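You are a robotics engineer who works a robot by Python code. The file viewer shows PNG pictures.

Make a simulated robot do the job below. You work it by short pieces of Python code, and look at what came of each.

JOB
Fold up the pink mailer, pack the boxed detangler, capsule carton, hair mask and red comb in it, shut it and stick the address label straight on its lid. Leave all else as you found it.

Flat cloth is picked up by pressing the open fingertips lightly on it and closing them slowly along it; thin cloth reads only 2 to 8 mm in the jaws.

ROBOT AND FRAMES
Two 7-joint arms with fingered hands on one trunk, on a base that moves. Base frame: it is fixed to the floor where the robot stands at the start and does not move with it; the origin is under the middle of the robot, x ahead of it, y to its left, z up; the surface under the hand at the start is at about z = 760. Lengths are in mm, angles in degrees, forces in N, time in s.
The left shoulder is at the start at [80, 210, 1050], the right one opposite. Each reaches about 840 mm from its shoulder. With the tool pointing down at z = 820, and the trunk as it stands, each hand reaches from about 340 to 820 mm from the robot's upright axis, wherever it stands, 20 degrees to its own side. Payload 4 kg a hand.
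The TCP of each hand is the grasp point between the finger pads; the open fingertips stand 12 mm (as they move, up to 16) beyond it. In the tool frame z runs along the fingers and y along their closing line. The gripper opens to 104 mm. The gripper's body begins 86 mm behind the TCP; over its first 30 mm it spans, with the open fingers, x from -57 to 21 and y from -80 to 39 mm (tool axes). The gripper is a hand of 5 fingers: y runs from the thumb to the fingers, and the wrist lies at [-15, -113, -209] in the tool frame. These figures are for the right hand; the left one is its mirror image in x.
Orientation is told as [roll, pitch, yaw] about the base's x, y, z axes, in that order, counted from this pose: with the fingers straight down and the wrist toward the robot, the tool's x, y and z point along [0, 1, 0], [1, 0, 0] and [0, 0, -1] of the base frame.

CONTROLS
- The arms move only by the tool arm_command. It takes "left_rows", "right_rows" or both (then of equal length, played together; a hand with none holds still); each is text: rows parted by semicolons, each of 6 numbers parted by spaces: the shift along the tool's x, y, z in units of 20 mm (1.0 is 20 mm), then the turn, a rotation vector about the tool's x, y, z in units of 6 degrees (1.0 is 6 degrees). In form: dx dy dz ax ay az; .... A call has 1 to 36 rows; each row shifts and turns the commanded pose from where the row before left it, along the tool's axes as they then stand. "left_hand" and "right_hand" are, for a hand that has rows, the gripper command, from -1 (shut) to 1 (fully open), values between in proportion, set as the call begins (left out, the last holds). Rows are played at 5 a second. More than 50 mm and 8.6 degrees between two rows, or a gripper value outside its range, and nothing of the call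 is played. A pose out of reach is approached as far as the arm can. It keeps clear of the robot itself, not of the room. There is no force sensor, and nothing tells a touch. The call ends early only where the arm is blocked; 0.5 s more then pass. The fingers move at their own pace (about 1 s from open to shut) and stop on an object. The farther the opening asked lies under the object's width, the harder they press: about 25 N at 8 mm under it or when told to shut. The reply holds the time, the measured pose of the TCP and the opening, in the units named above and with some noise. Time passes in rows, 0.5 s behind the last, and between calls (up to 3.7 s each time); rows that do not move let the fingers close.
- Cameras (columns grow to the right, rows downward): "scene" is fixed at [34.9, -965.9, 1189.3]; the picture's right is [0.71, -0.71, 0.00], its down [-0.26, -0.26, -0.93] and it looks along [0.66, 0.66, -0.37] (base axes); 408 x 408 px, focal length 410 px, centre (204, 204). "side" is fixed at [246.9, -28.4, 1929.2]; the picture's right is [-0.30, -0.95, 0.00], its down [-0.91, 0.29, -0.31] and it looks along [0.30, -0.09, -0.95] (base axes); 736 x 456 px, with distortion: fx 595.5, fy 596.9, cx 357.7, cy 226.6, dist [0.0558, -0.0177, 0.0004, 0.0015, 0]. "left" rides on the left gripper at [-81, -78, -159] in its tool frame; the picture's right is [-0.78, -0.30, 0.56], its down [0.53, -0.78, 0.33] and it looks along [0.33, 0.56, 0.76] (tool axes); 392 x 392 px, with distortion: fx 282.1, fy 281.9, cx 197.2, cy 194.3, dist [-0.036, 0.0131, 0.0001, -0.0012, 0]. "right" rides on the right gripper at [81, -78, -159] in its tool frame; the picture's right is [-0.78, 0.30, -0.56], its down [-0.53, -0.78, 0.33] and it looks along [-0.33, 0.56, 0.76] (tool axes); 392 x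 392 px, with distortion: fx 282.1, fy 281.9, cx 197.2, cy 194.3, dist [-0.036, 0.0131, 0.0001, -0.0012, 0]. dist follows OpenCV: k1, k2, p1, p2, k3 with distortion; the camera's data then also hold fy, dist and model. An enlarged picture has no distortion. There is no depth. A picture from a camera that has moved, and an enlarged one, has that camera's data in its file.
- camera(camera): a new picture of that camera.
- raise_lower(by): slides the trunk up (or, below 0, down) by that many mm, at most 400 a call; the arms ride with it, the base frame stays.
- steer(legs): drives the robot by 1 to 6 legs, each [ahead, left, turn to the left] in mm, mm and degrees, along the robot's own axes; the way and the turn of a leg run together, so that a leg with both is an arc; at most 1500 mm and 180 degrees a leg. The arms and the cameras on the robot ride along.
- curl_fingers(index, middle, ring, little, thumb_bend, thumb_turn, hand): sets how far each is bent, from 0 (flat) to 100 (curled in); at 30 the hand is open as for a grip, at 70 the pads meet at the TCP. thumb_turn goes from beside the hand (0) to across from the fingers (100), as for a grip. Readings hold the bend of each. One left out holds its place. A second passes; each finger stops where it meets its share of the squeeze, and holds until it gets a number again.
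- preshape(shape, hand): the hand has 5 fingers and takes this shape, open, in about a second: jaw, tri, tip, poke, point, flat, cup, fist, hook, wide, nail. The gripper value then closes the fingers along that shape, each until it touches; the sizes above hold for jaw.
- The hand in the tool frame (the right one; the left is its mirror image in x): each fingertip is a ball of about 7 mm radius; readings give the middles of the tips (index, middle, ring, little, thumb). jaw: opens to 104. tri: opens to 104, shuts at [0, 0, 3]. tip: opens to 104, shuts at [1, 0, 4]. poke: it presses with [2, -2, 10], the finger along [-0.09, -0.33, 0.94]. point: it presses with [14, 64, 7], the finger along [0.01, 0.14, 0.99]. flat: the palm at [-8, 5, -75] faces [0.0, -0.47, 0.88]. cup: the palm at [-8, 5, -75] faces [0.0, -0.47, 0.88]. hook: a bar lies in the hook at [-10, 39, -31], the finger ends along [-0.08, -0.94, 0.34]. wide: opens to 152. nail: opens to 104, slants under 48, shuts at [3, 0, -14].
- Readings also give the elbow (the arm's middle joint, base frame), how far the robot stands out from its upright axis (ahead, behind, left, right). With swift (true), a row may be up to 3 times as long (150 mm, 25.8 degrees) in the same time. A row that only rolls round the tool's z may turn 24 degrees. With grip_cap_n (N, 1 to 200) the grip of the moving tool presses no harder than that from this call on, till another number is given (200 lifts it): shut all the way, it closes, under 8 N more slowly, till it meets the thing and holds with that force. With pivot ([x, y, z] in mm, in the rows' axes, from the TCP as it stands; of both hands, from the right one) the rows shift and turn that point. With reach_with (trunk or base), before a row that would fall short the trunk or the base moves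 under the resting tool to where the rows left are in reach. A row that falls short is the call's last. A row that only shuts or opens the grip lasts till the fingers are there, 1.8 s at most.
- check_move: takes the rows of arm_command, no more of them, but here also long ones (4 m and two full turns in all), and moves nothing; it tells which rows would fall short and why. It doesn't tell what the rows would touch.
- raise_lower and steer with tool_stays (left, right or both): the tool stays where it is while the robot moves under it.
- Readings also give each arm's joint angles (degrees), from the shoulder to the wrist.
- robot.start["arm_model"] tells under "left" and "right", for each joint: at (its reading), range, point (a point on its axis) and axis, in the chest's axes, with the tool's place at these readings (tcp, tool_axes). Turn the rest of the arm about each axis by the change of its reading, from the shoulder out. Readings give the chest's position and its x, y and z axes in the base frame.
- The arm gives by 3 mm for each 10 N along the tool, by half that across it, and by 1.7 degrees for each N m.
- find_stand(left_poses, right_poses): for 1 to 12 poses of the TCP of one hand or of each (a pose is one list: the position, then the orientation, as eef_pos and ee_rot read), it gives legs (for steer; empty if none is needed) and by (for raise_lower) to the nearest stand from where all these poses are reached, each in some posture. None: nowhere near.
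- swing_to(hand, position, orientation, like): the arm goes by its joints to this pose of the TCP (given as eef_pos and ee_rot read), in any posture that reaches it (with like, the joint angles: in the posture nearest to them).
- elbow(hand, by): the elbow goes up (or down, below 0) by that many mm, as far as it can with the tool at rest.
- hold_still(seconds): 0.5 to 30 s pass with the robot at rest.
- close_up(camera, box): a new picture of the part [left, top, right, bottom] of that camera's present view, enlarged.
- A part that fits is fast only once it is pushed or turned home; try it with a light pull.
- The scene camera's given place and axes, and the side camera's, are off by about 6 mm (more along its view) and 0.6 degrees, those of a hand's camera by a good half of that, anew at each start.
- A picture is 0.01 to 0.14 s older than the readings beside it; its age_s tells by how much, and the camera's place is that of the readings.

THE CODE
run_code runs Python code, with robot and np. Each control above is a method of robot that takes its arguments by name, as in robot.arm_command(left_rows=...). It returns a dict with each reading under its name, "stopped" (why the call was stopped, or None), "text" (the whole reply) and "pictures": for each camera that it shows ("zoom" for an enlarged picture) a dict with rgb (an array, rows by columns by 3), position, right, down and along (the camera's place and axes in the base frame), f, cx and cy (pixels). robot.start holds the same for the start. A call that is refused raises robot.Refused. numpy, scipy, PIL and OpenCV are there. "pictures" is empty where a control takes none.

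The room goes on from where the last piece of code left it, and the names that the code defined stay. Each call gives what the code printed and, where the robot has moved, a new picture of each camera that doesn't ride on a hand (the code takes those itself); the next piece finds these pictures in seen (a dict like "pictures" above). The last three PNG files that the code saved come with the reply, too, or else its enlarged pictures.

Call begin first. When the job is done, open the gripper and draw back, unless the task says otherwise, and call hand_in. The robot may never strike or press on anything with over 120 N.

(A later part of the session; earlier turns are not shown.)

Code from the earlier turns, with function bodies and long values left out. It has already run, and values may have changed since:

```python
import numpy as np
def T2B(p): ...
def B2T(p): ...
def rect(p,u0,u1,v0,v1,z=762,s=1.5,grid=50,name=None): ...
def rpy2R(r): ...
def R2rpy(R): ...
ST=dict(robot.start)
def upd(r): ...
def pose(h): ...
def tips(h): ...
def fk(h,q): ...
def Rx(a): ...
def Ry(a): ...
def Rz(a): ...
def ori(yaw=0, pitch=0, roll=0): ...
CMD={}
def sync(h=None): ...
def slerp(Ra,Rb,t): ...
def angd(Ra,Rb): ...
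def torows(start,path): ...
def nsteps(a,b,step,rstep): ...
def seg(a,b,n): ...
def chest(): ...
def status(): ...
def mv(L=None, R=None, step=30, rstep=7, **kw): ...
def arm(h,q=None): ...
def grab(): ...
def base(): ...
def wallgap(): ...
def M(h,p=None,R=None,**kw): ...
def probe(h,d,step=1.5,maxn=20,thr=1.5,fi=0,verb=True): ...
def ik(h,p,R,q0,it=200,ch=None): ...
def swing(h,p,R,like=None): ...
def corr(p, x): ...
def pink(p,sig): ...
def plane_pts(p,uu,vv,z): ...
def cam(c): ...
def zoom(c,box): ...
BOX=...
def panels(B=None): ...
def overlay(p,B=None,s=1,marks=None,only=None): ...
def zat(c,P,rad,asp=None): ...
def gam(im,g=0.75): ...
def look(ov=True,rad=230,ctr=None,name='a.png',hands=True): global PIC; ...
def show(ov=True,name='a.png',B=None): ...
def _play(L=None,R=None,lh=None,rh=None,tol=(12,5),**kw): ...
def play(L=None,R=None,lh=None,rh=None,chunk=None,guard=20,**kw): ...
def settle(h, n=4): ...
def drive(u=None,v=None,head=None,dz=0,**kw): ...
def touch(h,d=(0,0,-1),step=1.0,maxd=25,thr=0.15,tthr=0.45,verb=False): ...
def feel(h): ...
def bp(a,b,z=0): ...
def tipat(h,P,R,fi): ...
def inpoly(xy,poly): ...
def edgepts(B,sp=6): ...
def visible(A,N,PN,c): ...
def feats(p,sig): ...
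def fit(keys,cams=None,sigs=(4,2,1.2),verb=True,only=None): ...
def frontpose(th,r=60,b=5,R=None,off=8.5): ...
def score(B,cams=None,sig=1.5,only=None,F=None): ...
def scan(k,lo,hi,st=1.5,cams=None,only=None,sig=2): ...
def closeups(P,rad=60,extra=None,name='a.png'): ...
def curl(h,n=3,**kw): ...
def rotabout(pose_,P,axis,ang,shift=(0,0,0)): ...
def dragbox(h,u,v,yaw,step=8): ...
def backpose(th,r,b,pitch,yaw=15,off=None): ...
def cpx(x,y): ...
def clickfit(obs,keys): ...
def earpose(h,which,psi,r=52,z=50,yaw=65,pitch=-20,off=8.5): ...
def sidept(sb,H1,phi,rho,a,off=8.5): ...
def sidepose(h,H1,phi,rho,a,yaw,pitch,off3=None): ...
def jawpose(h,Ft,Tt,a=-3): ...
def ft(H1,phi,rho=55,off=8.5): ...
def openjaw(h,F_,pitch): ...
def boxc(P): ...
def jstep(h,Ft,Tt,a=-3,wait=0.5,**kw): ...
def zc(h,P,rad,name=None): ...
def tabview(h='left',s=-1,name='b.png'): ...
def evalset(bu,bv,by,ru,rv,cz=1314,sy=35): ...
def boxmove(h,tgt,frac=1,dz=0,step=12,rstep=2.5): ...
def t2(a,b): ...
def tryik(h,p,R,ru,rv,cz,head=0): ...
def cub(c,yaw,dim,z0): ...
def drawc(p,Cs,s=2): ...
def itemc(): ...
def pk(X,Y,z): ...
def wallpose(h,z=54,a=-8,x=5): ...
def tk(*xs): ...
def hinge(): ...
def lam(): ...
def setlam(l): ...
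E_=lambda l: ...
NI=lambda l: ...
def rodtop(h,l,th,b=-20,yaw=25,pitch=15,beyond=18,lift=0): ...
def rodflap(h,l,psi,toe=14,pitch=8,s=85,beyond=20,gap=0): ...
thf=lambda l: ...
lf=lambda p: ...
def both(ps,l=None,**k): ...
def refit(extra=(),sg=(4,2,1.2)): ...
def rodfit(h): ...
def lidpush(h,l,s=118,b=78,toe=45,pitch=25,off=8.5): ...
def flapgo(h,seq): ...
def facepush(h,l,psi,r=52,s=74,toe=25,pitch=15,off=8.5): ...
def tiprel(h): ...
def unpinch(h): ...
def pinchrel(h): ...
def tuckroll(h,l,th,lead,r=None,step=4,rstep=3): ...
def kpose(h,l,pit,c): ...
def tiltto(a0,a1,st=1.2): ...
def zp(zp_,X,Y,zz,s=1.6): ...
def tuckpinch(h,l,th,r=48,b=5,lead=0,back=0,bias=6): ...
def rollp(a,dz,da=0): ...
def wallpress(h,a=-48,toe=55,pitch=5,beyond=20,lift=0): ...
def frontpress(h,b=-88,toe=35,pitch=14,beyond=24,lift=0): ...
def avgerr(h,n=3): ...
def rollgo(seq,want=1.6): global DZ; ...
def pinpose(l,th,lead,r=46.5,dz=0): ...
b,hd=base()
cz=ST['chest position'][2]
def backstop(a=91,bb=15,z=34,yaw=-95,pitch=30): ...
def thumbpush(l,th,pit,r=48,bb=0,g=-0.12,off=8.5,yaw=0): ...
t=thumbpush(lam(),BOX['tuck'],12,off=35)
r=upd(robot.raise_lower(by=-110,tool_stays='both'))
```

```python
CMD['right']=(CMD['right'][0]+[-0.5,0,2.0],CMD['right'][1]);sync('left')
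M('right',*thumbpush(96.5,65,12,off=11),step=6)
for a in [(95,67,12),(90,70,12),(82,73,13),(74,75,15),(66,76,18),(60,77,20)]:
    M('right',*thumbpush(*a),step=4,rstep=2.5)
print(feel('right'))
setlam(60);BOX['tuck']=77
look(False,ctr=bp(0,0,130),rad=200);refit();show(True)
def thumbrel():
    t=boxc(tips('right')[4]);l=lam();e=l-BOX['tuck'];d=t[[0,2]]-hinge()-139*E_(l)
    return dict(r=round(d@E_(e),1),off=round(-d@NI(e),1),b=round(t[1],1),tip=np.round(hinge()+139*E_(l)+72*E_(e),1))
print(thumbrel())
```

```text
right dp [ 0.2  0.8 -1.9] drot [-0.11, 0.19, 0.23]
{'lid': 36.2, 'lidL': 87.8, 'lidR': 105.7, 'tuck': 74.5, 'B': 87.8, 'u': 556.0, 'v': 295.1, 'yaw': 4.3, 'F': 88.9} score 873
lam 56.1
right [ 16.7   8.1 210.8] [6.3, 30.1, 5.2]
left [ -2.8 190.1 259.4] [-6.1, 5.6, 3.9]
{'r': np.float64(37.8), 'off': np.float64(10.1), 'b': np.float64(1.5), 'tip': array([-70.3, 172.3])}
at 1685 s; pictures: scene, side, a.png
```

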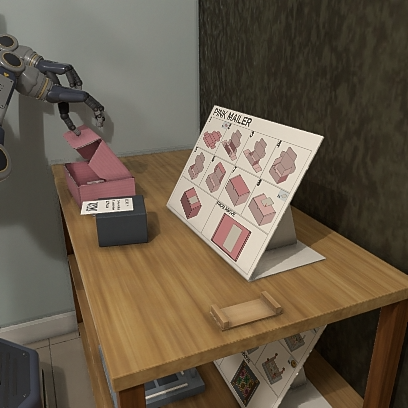

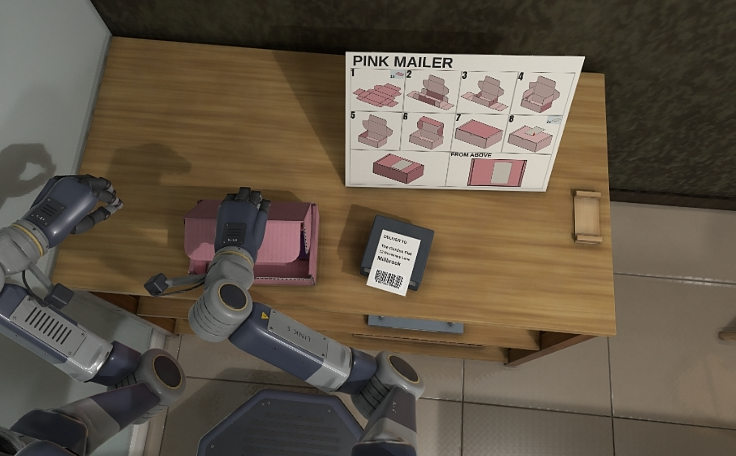

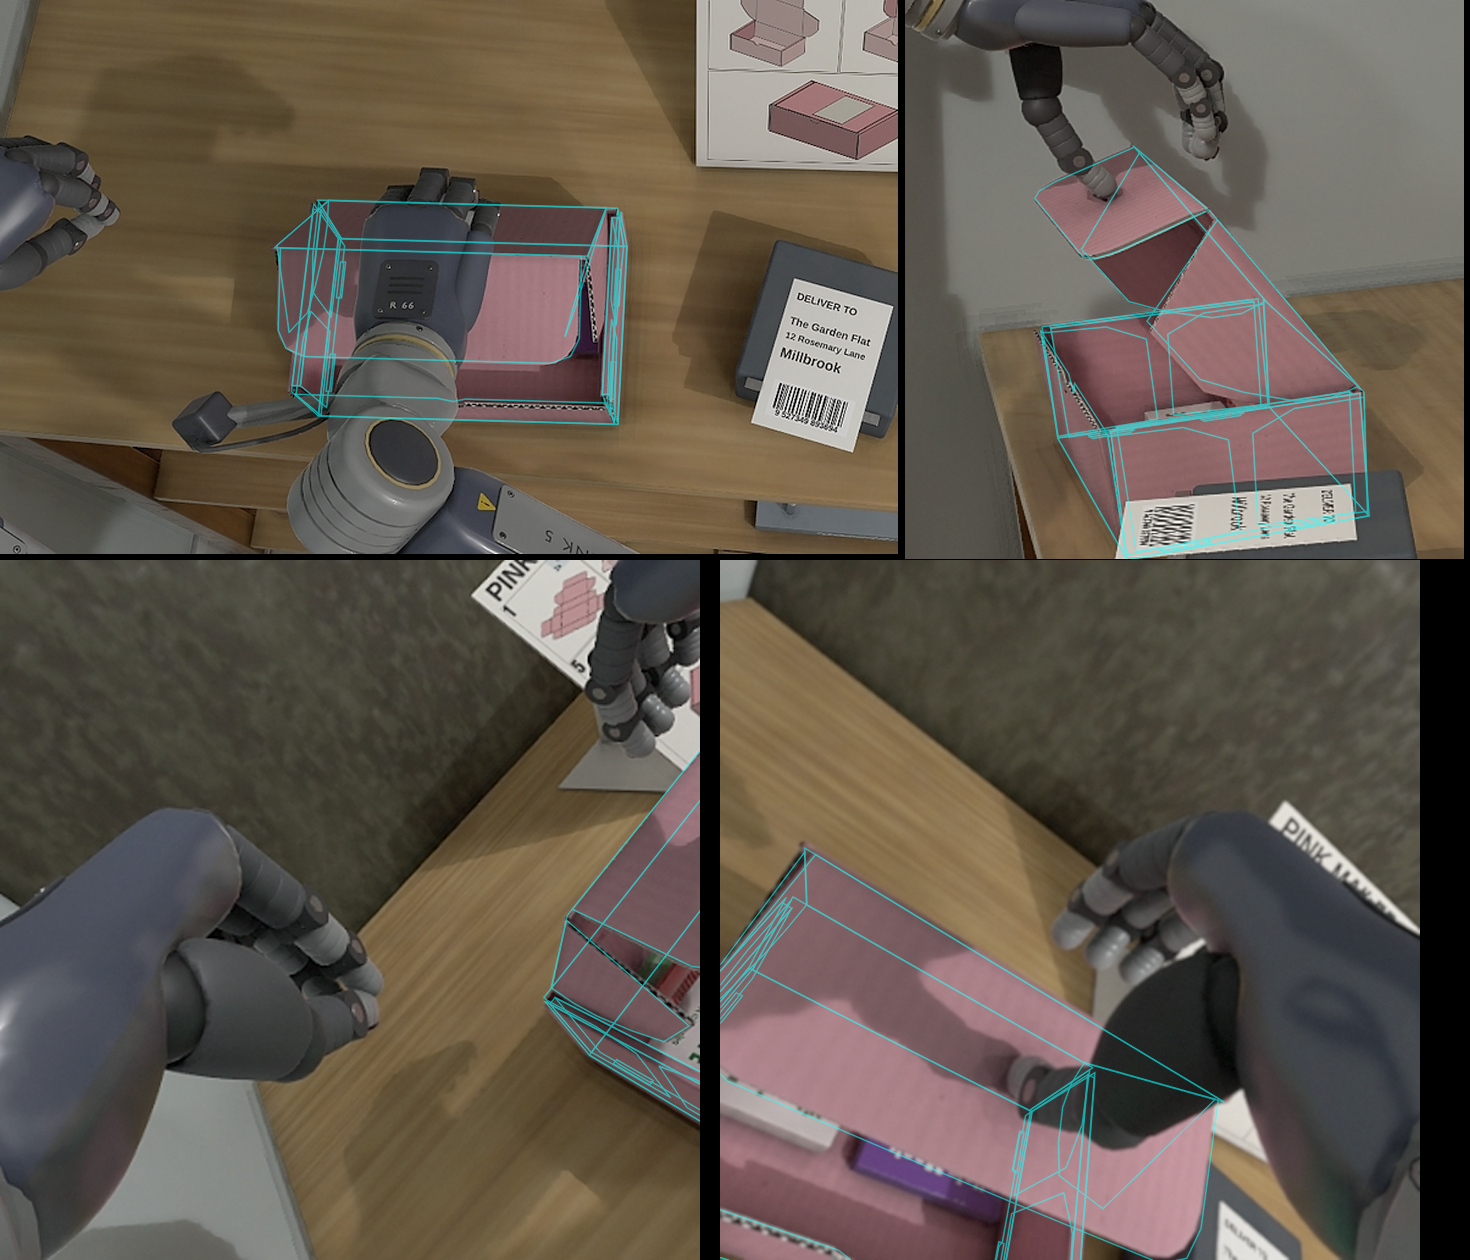

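```python
BOX['lidR']=90;BOX['lidL']=91
M('left',bp(60,165,215),ori(BOX['yaw']-35,25),step=20,rstep=4);print(wallgap())
M('left',bp(115,120,170),ori(BOX['yaw']-52,25),step=15,rstep=4);print(wallgap())
M('left',bp(120,60,120),ori(BOX['yaw']-72,25),step=15,rstep=4);print(wallgap())
M('left',*backstop(a=112,bb=18,z=40,yaw=-84,pitch=25),step=12,rstep=4);print(wallgap())
print(settle('left'));status();print(np.array([boxc(x) for x in tips('left')]))
look(False,ctr=bp(40,20,100),rad=200);refit();show(True)
```

```text
74.46759140208235
74.60842674336072
101.58903111532061
136.50600500094606
[ 0.3 -1.2 -0.7]
left p [667.2 320.8 799.2] err [ 0.5  0.7 -0.3] 0.0 elb [ 363.   432.9 1019.1] q [   0   51   33   24   36  -84 -108] gap 0.1
right p [542.5 295.8 966.1] err [ 0.1  0.7 -1.6] 0.3 elb [296.7  21.1 962.6] q [ -6  33 -54 103 -20 -90  53] gap 46.1
[[107.4  10.1  37.7]
 [123.9  13.7  37.1]
 [139.4  17.4  40. ]
 [155.4  21.9  52.4]
 [113.8  21.   34.4]]
{'lid': 35.5, 'lidL': 87.4, 'lidR': 87.3, 'tuck': 75.5, 'B': 88.2, 'u': 556.3, 'v': 295.2, 'yaw': 4.2, 'F': 87.7} score 790
lam 56.3
right [ 16.4   7.9 211.1] [6.3, 30.1, 5.2]
left [107.1  10.1  37.7] [-6.1, 5.6, 3.9]
at 1698 s; pictures: scene, side, a.png
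```

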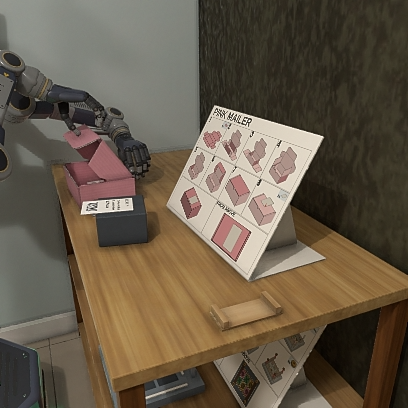

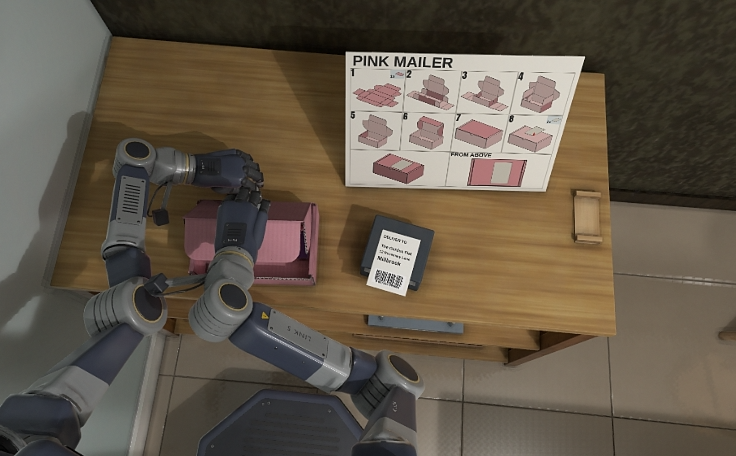

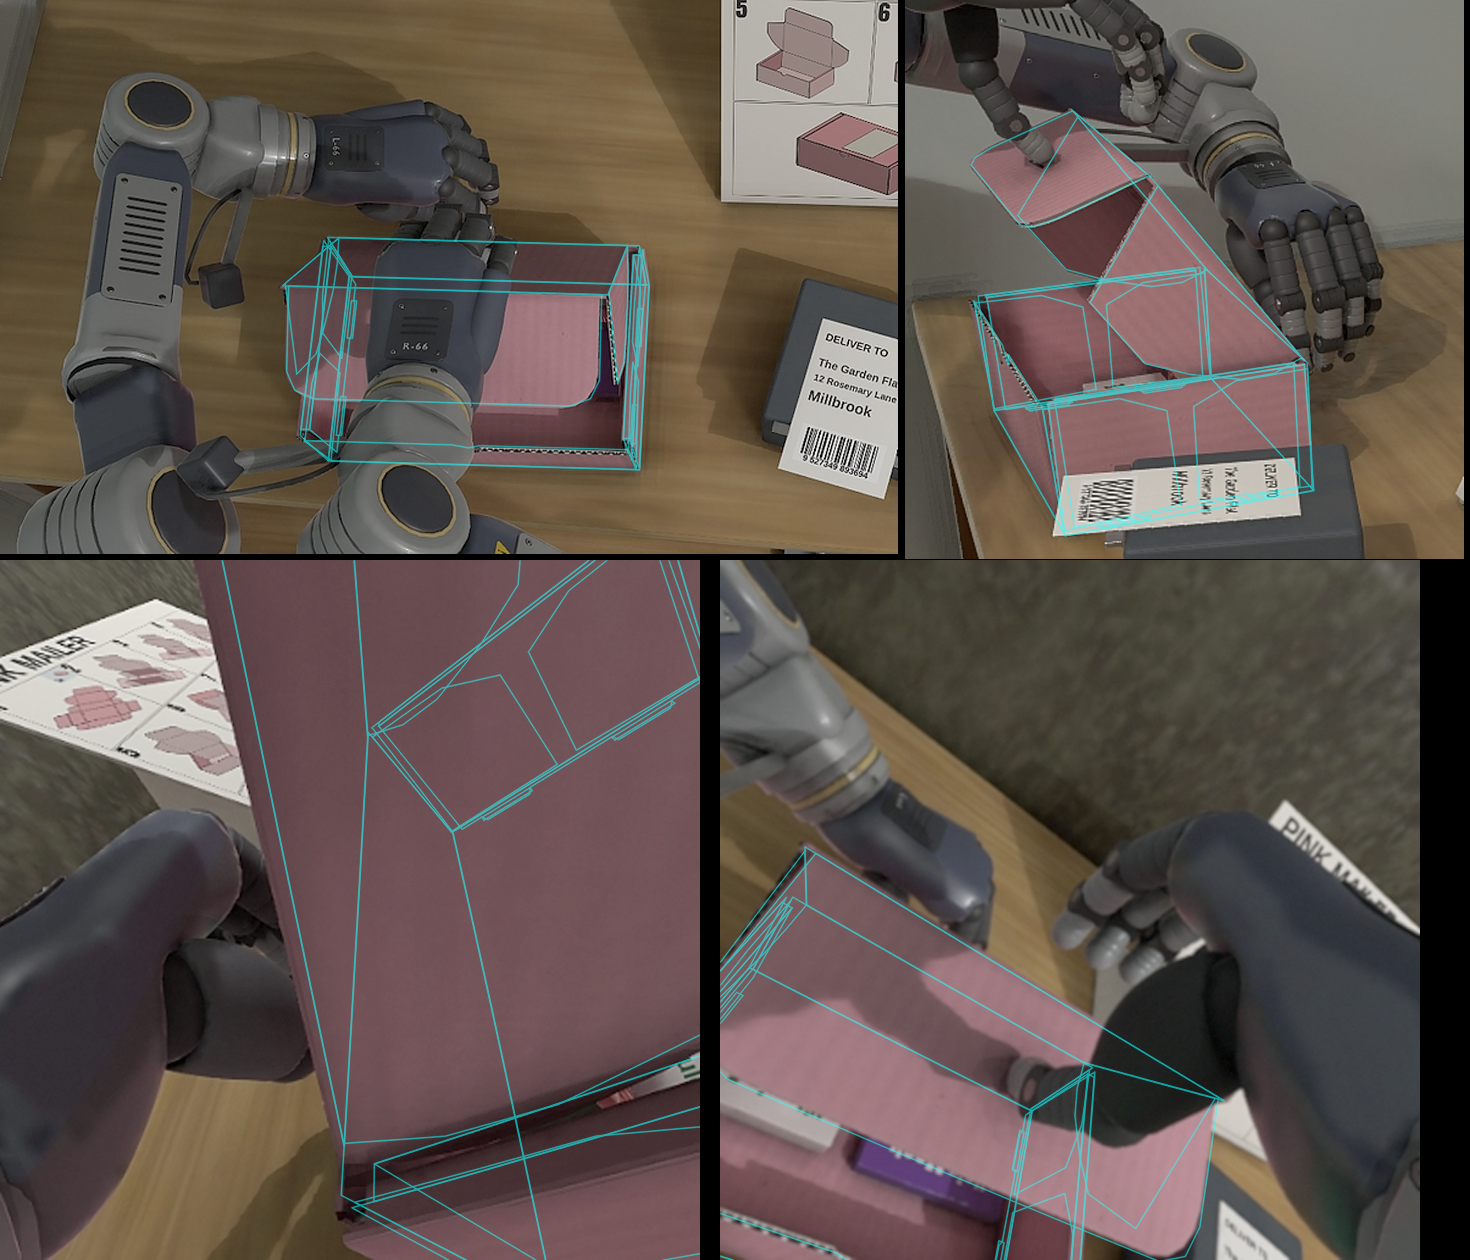

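```python
cm=dict(CMD)
drive(u=104,v=234,tool_stays='both')
print({h:CMD[h][0]-cm[h][0] for h in cm})
M('left',*backstop(a=104,bb=10,z=36,yaw=-101,pitch=22),step=8,rstep=3)
print(settle('left'))
M('left',*backstop(a=90,bb=10,z=36,yaw=-101,pitch=22),step=3)
status();print(np.array([boxc(x) for x in tips('left')]))
look(False,ctr=bp(20,20,100),rad=200);refit();show(True);print(thumbrel())
```

```text
base (array([102.8, 235.6,   0. ]), 0.0) chest z 1218.4 wallgap 136
{'left': array([ 0.6,  0.5, -0. ]), 'right': array([ 0.4,  0.4, -1.6])}
[-1.   0.2 -0.2]
left p [645.6 312.7 796.4] err [0.3 0.9 0.1] 0.3 elb [ 395.6  424.6 1002.9] q [  -3   47   28   32   34  -98 -112] gap 0.1
right p [541.9 294.8 967. ] err [-0.9 -0.7  0.9] 0.1 elb [317.2  24.3 948.8] q [ -8  29 -57 109 -25 -95  54] gap 46.5
[[ 83.1   5.5  34.6]
 [100.    4.2  34. ]
 [115.9   3.1  37. ]
 [132.4   2.1  49.4]
 [ 92.5  14.3  31.8]]
{'lid': 34.0, 'lidL': 89.5, 'lidR': 86.7, 'tuck': 76.6, 'B': 88.9, 'u': 554.5, 'v': 294.8, 'yaw': 4.6, 'F': 87.4} score 881
lam 57.0
right [ 17.6   7.1 211.9] [6.3, 30.1, 5.2]
left [85.   5.2 34.6] [-6.1, 5.6, 3.9]
{'r': np.float64(37.8), 'off': np.float64(10.7), 'b': np.float64(1.0), 'tip': array([-69.5, 172.3])}
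at 1705 s; pictures: scene, side, a.png
```

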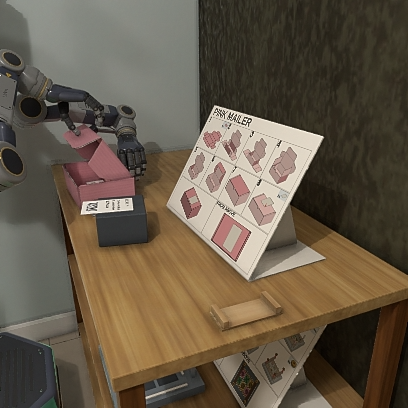

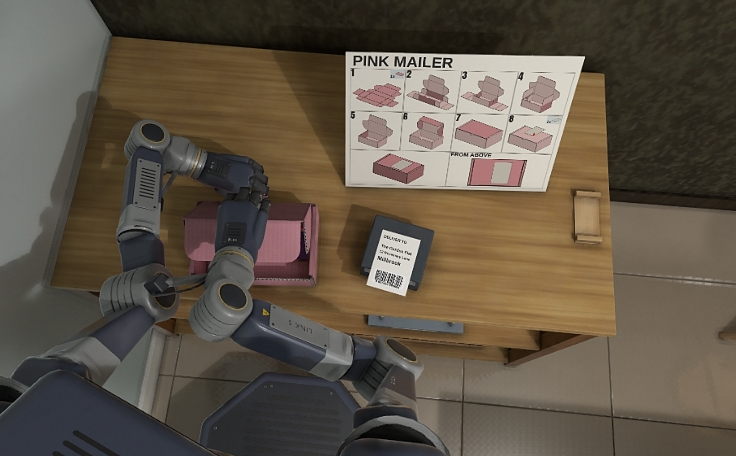

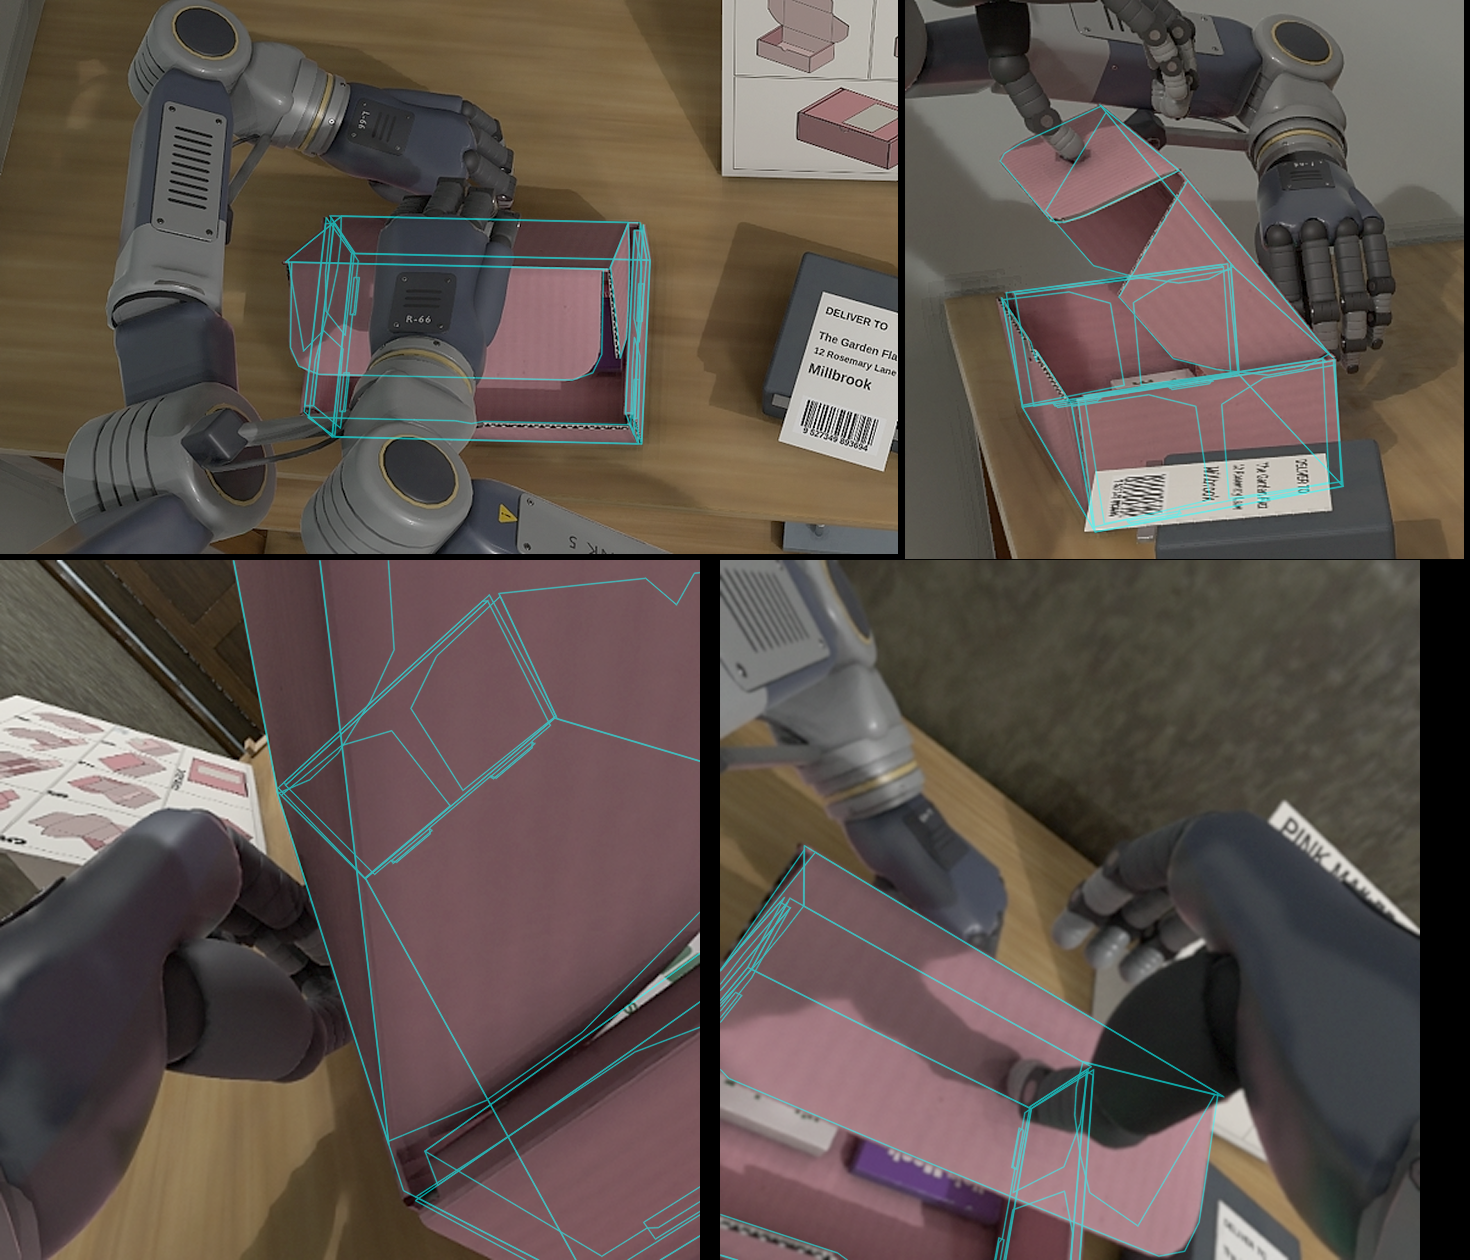

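```python
def segd(P,A,B):
    t=np.clip((P-A)@(B-A)/((B-A)@(B-A)),0,1);return np.linalg.norm(P-A-t*(B-A))
pL,RL,PL,AL=arm('left')
def chk(t):
    c=t[0]+t[1]@[81,-78,-159];return round(min(segd(c,np.array(PL[1]),np.array(PL[3])),segd(c,np.array(PL[3]),np.array(PL[5]))))
def fing(t,l):
    o=[]
    for f in ST['right_fingertips'][:3]:
        d=boxc(t[0]+t[1]@np.array(f))[[0,2]]-hinge();o.append((round(d@E_(l)),round(-d@NI(l))))
    return o
print('now',chk(CMD['right']))
SEQ=[(57,76.6,20,9),(56,77.5,21,18),(52,82,23,18),(47,89,27,18),(44,95,32,18),(41,101,37,18),(32,103,46,18),(22,102,54,18)]
for l,th,pit,yw in SEQ:
    t=thumbpush(l,th,pit,r=38,off=10,yaw=yw);print(l,th,chk(t),fing(t,l),boxc(t[0]+t[1]@[0,-30.5,3]))
for l,th,pit,yw in SEQ[:6]:
    M('right',*thumbpush(l,th,pit,r=38,off=10,yaw=yw),step=3,rstep=2.5)
print(feel('right'),feel('left'))
setlam(41);BOX['tuck']=99
look(False,ctr=bp(0,0,100),rad=170);refit();show(True);print(thumbrel())
```

```text
now 97
57 76.6 106 [(143, 22), (142, 25), (144, 28)] [-41.  -0. 193.]
56 77.5 117 [(144, 20), (142, 24), (143, 30)] [-42.9  -0.  190.4]
52 82 112 [(139, 18), (137, 22), (137, 28)] [-49.6  -0.  178.9]
47 89 110 [(134, 16), (132, 20), (131, 26)] [-55.9  -0.  163.4]
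44 95 114 [(132, 16), (130, 20), (129, 25)] [-57.8  -0.  153. ]
41 101 122 [(130, 17), (127, 20), (127, 25)] [-58.7  -0.  143. ]
32 103 146 [(129, 17), (126, 20), (125, 24)] [-65.8  -0.  120.7]
22 102 176 [(128, 17), (124, 20), (122, 23)] [-71.4  -0.   96.1]
right dp [-0.2 -0.2  1. ] drot [-0.0, 0.22, 0.21] left dp [-0.6  0.8  0.4] drot [-0.18, 0.21, -0.0]
{'lid': 51.7, 'lidL': 91.3, 'lidR': 90.7, 'tuck': 97.6, 'B': 89.0, 'u': 554.0, 'v': 295.0, 'yaw': 4.4, 'F': 87.3} score 896
lam 39.3
right [-13.2  21.  178.6] [6.3, 30.1, 5.2]
left [84.5  5.2 34.9] [-6.1, 5.6, 3.9]
{'r': np.float64(34.0), 'off': np.float64(7.6), 'b': np.float64(-1.9), 'tip': array([-71.5, 106.7])}
at 1713 s; pictures: scene, side, a.png
```

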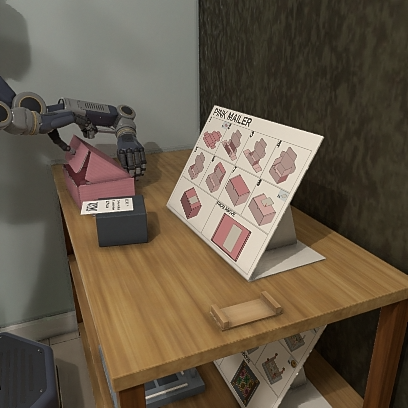

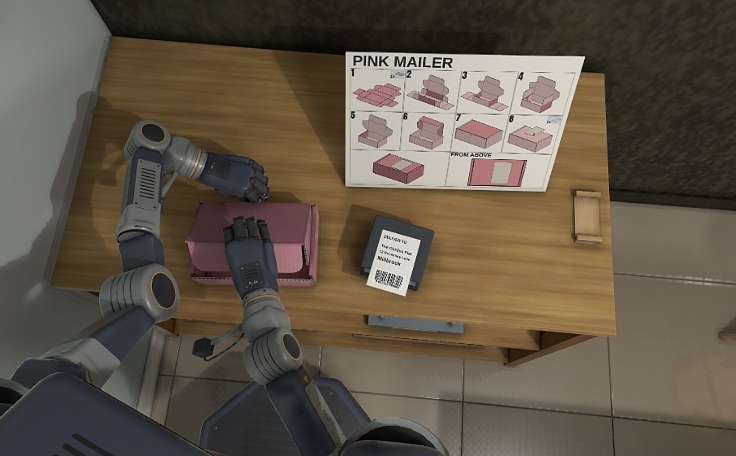

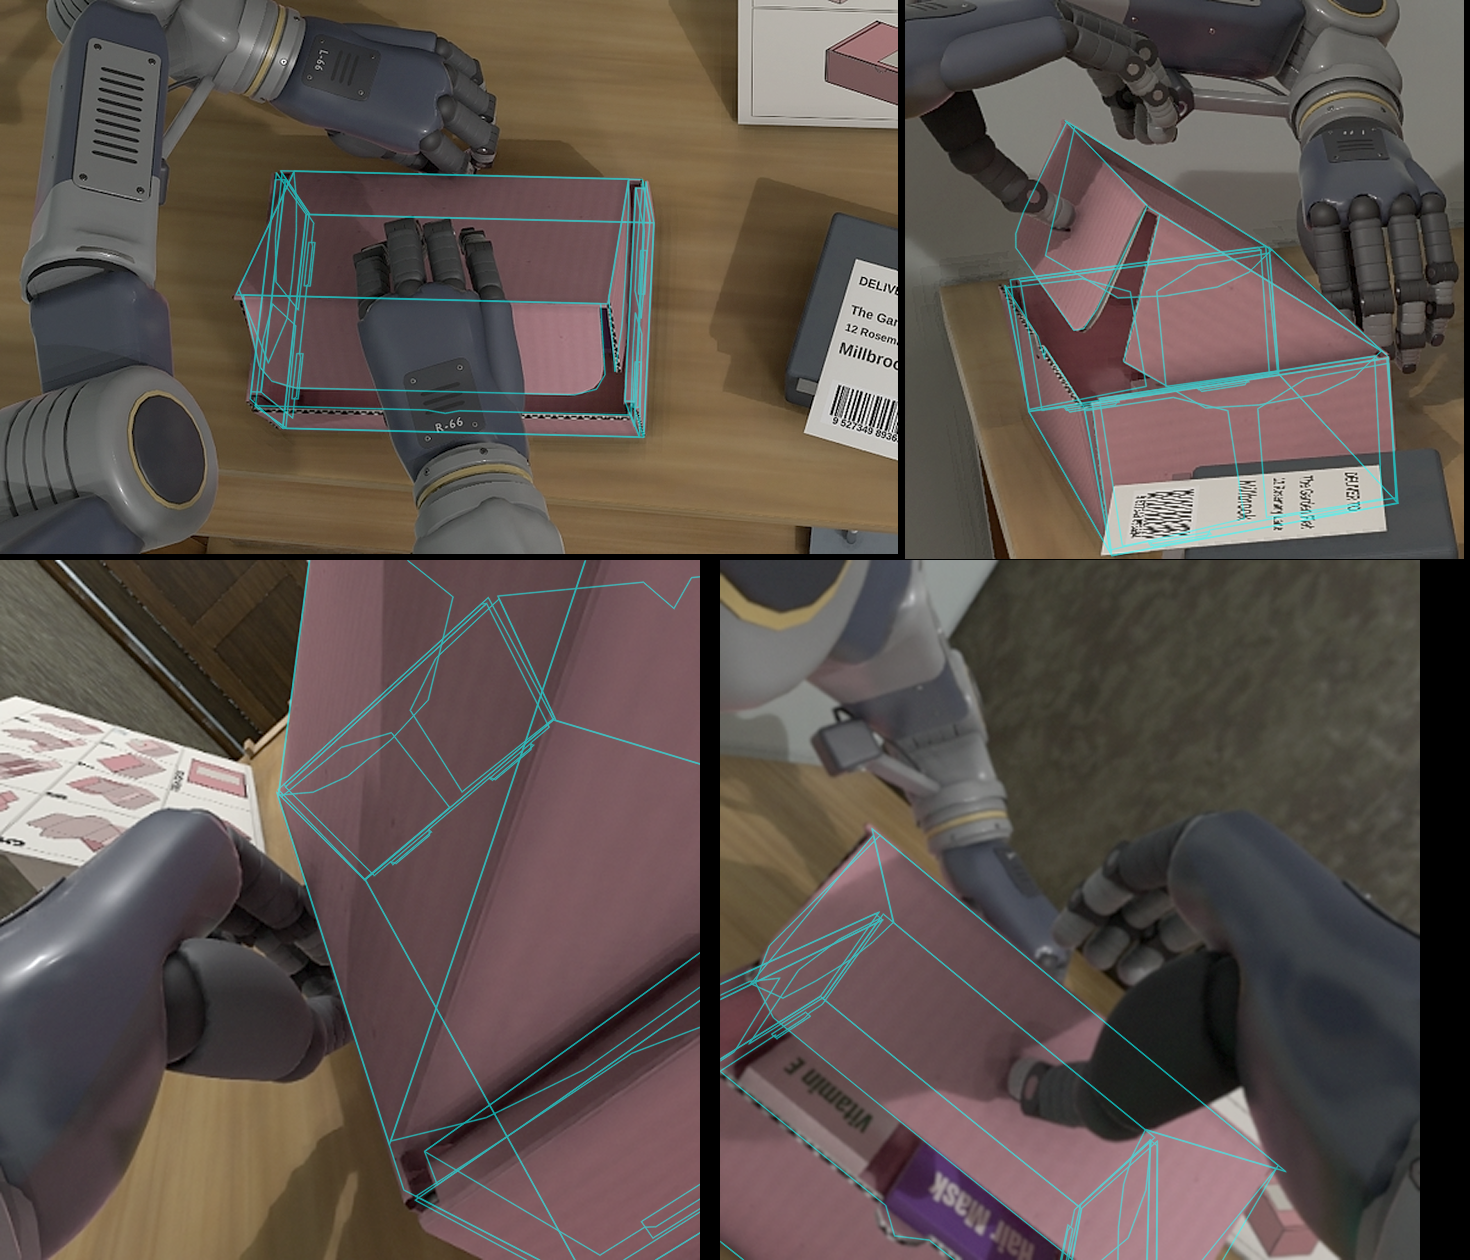

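```python
e0=pose('right')[0]-CMD['right'][0]
t=thumbpush(lam(),BOX['tuck'],37,r=34,off=7.6,yaw=18,bb=-1.9);dd=CMD['right'][0]-t[0];print(dd)
def tp(l,th,pit):
    t=thumbpush(l,th,pit,r=34,off=7.6,yaw=18,bb=-1.9);return (t[0]+dd,t[1])
for a in [(38,100,38),(35,101,40),(32,101,42)]:
    M('right',*tp(*a),step=3,rstep=2.5)
setlam(32);BOX['tuck']=101
look(False,ctr=bp(-30,0,90),rad=150);refit();show(True);print(thumbrel(),feel('right'))
closeups(bp(-72,-85,85),45,name='b.png')
```

```text
[-0.3  1.5  0.1]
{'lid': 57.8, 'lidL': 99.5, 'lidR': 90.6, 'tuck': 99.6, 'B': 89.3, 'u': 554.3, 'v': 295.3, 'yaw': 4.3, 'F': 87.1} score 843
lam 33.0
right [-23.5  20.  164.3] [6.3, 30.1, 5.2]
left [84.4  5.1 34.8] [-6.1, 5.6, 3.9]
{'r': np.float64(36.2), 'off': np.float64(8.2), 'b': np.float64(-0.4), 'tip': array([-71.6,  89.4])} right dp [-1.9  0.1  1. ] drot [-0.08, 0.18, 0.25]
at 1715 s; pictures: scene, side, a.png, b.png
```

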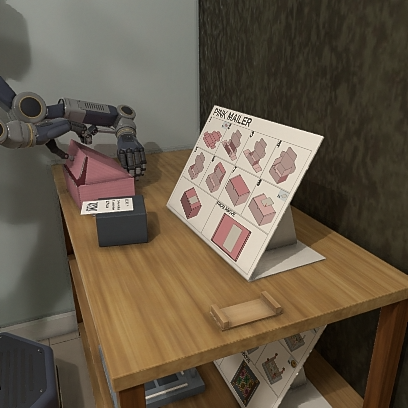

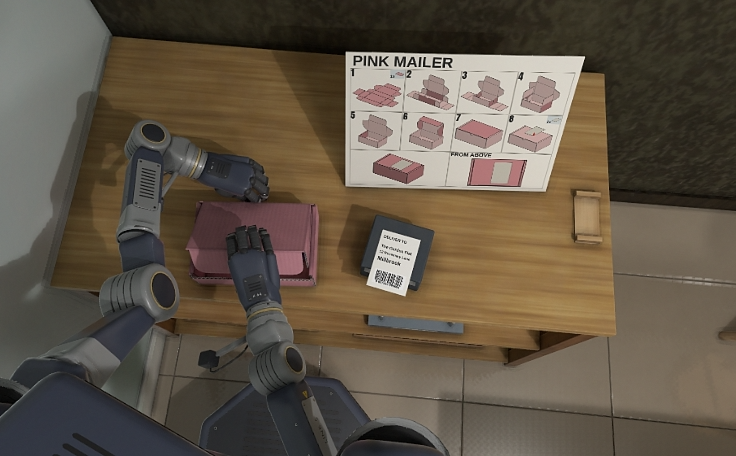

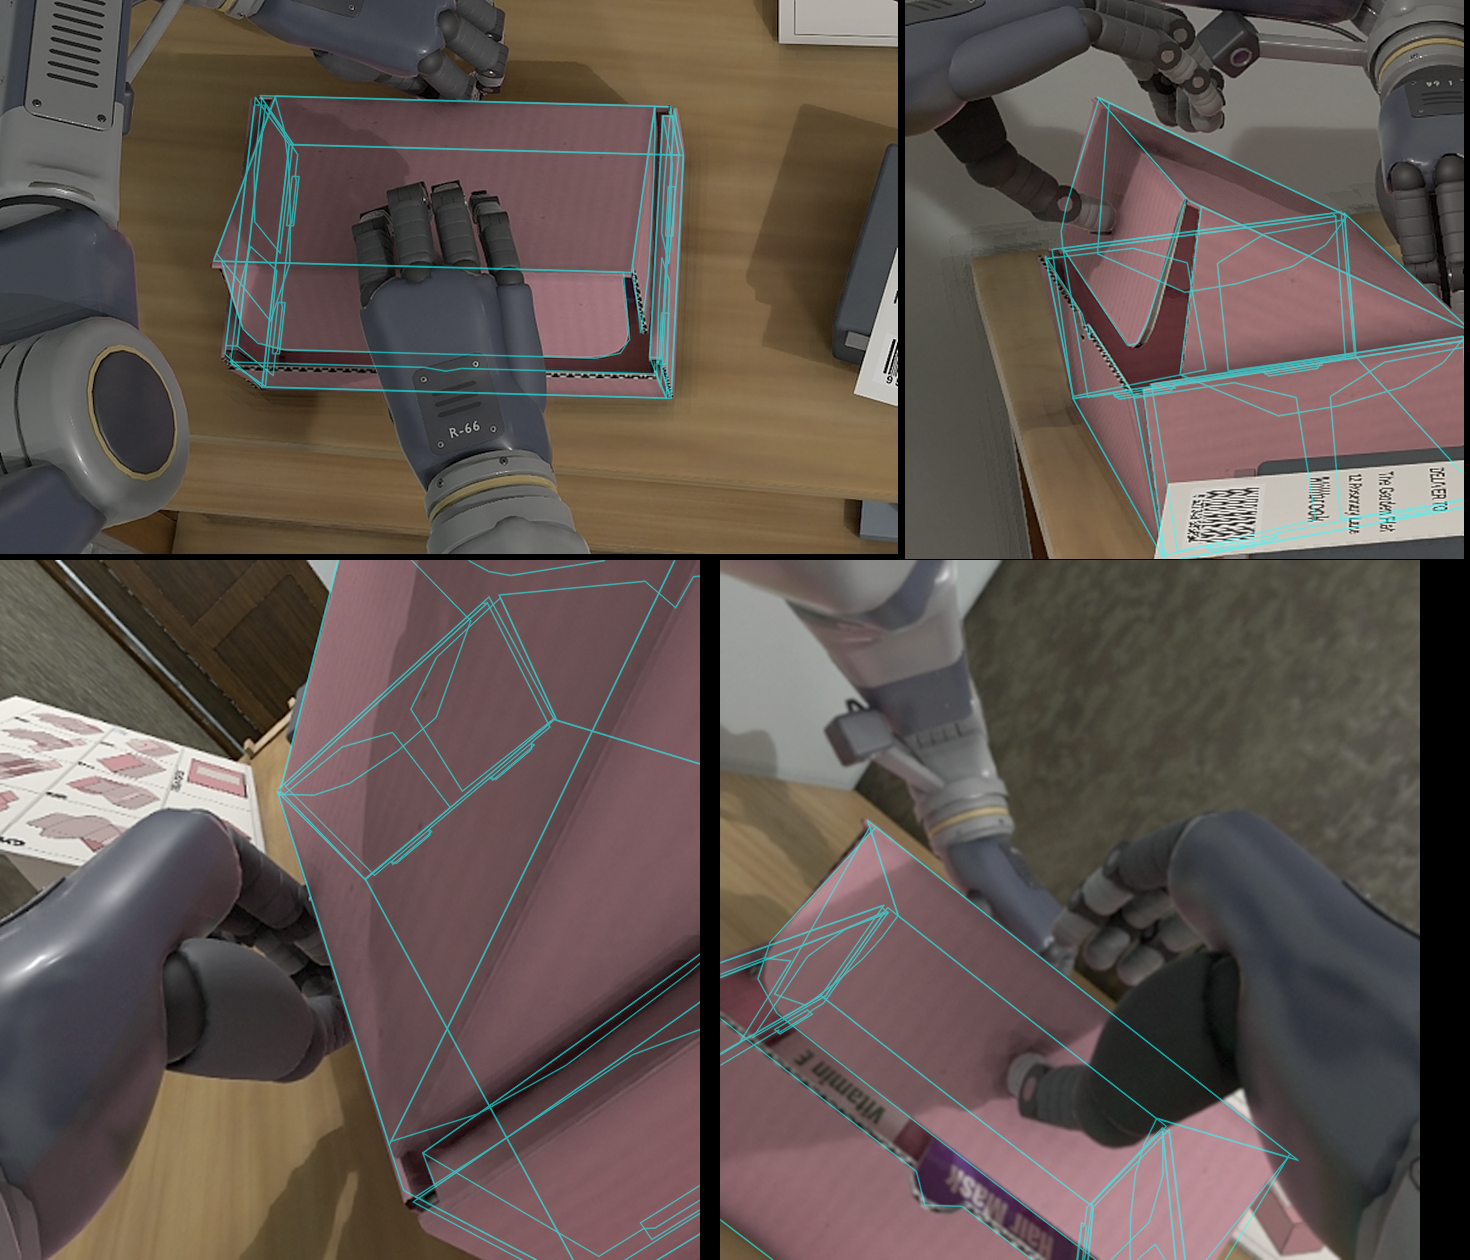

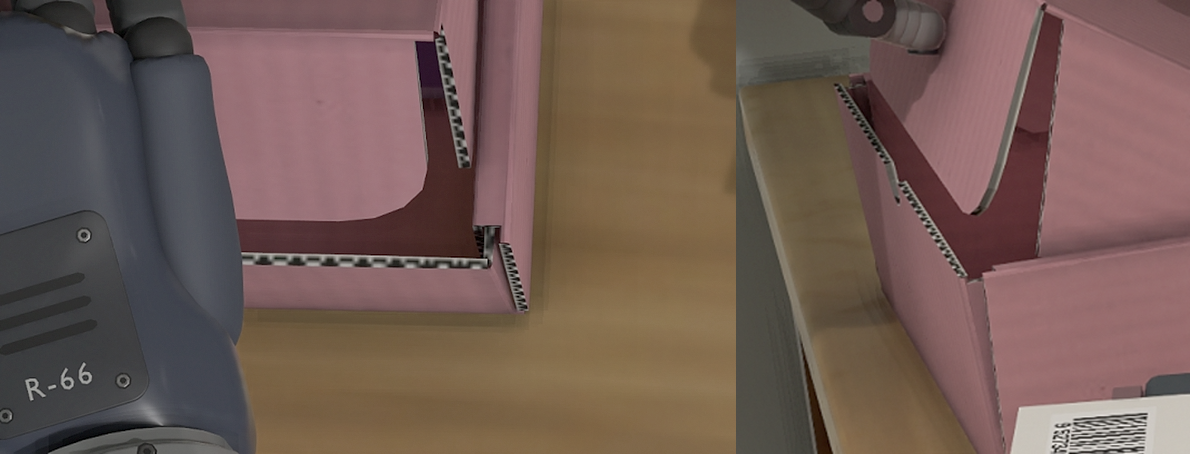

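```python
for a in [(29,101,43),(26,100.5,44),(22,100,45)]:
    t=tp(*a);print(a,fing(t,a[0]+1),boxc(t[0]+t[1]@[0,-30.5,3]))
    M('right',*t,step=3,rstep=2.5)
setlam(23);BOX['tuck']=99;BOX['lidL']=91
look(False,ctr=bp(-30,0,90),rad=150);fit(['lid','tuck','F'],sigs=(2,1.2));show(True);print(lam(),thumbrel(),feel('right'),fing(pose('right'),lam()))
```

```text
(29, 101, 43) [(123, 18), (120, 21), (119, 25)] [-66.1  -0.4 117.2]
(26, 100.5, 44) [(122, 17), (118, 20), (117, 24)] [-68.1  -0.4 110. ]
(22, 100, 45) [(119, 16), (116, 19), (114, 22)] [-70.2  -0.4 100.2]
{'lid': 64.0, 'tuck': 100.4, 'F': 89.9} score 890
26.781828005592175 {'r': np.float64(46.7), 'off': np.float64(7.4), 'b': np.float64(-2.7), 'tip': array([-70.9,  73.4])} right dp [ 0.  -1.2  0.1] drot [-0.02, 0.42, -0.04] [(120, 8), (116, 11), (115, 15)]
at 1719 s; pictures: scene, side, a.png
```

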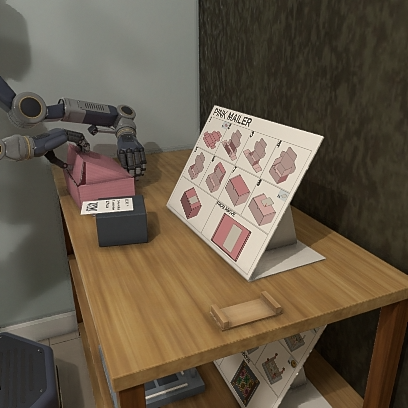

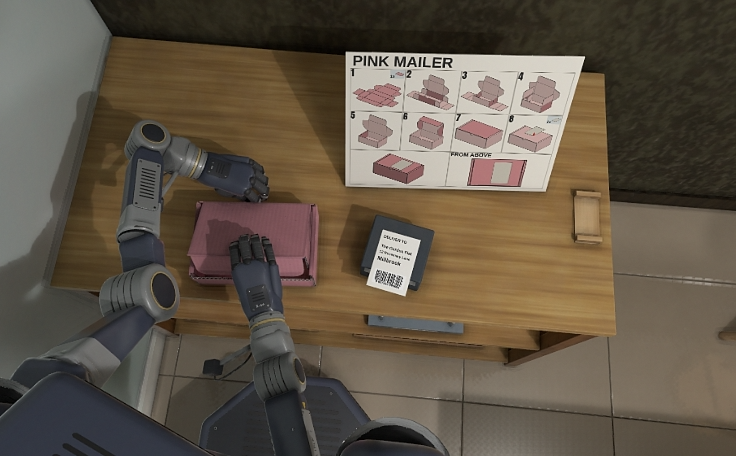

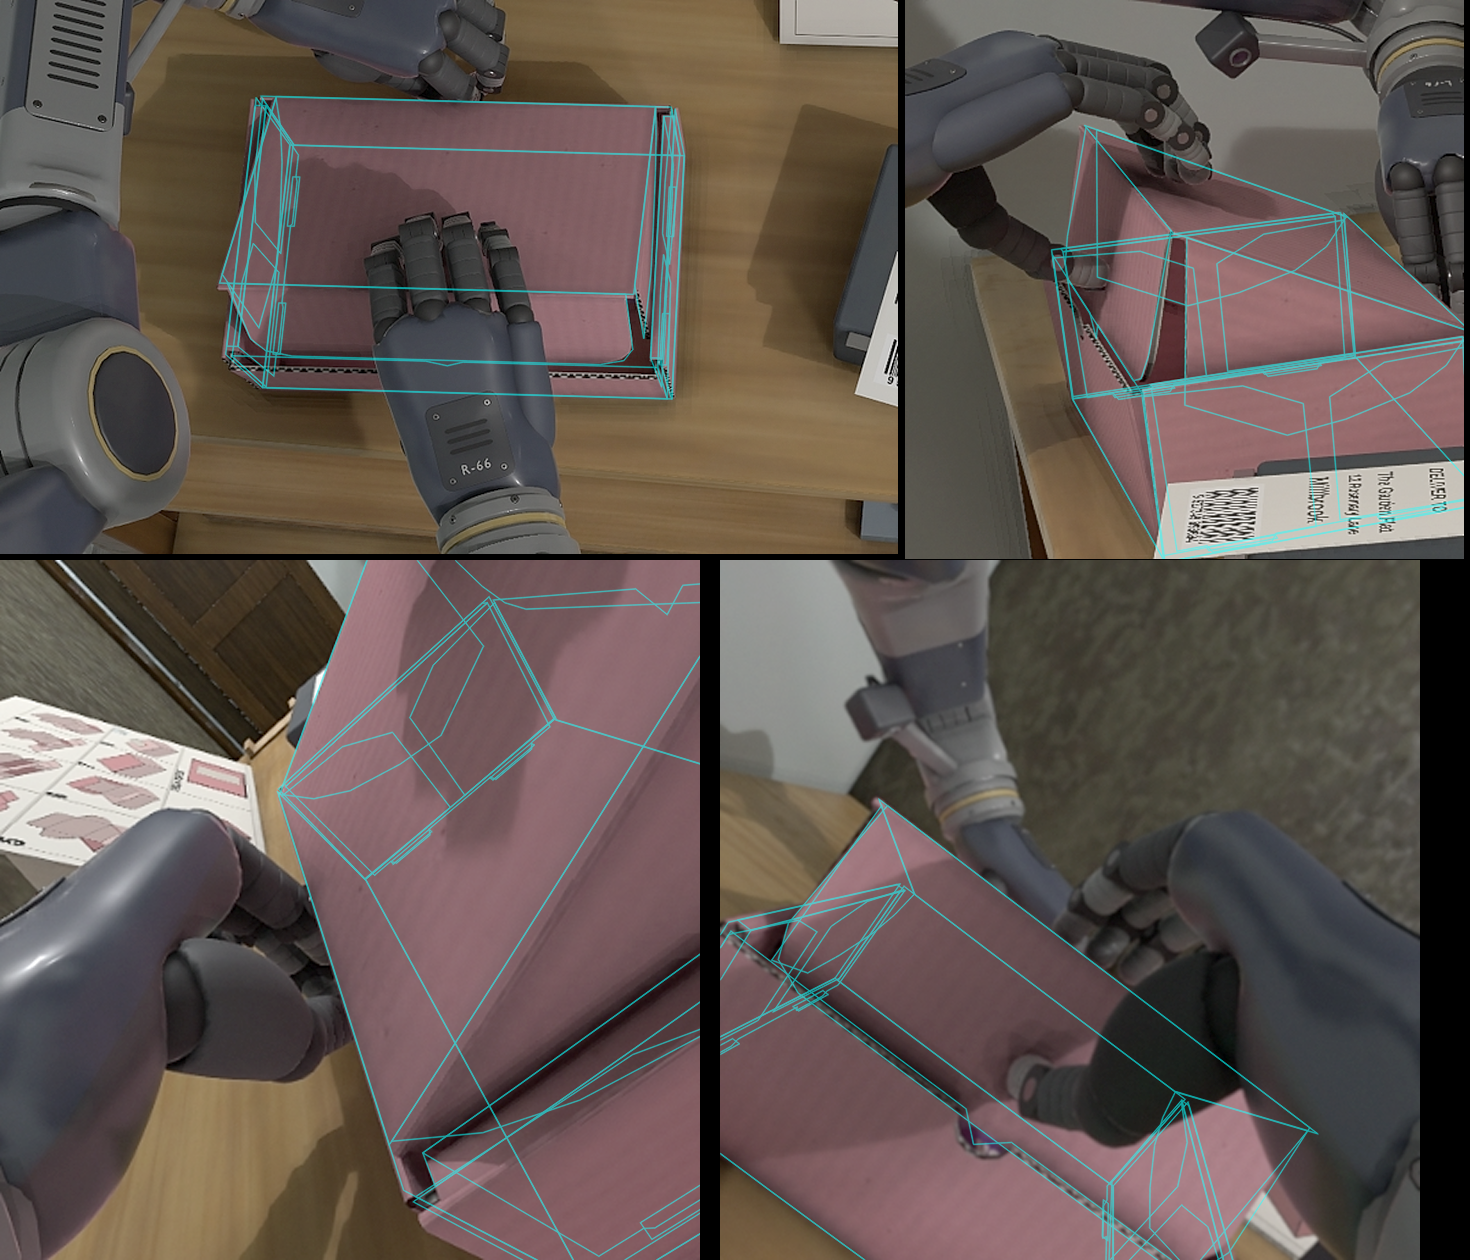

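```python
BOX['F']=85.5
IX=np.array(ST['right_fingertips'][0]);ib=boxc(tips('right')[0])[1]
def idxpush(l,pit,s=120,yaw=18,n=8,bb=None):
    q=hinge()+s*E_(l)-n*NI(l);return tipat('right',bp(q[0],ib if bb is None else bb,q[1]),ori(BOX['yaw']+yaw,pit),IX)
for a in [(25,42),(23.5,37),(22,31),(20,24),(17,16),(12,11),(6,8)]:
    M('right',*idxpush(*a),step=3,rstep=2.5);print(a,feel('right'))
setlam(6);BOX['tuck']=94
look(False,ctr=bp(-20,0,70),rad=150);fit(['lid','tuck'],sigs=(2,1.2));show(True);print(lam())
```

```text
(25, 42) right dp [ 0.2 -1.3  0.2] drot [-0.03, -0.12, -0.05]
(23.5, 37) right dp [ 0.3 -0.4  1.4] drot [0.23, -0.34, 0.18]
(22, 31) right dp [-0.2 -0.3  0.5] drot [0.08, -0.19, -0.28]
(20, 24) right dp [ 1.9 -0.6  0.7] drot [-0.01, -0.22, 0.08]
(17, 16) right dp [1.2 0.  0.6] drot [0.16, -0.15, -0.05]
(12, 11) right dp [1.1 0.7 0.7] drot [0.08, -0.18, 0.12]
(6, 8) right dp [0.2 1.3 0.8] drot [0.24, -0.33, -0.16]
{'lid': 84.1, 'tuck': 90.7} score 807
6.58852043151856
at 1726 s; pictures: scene, side, a.png
```

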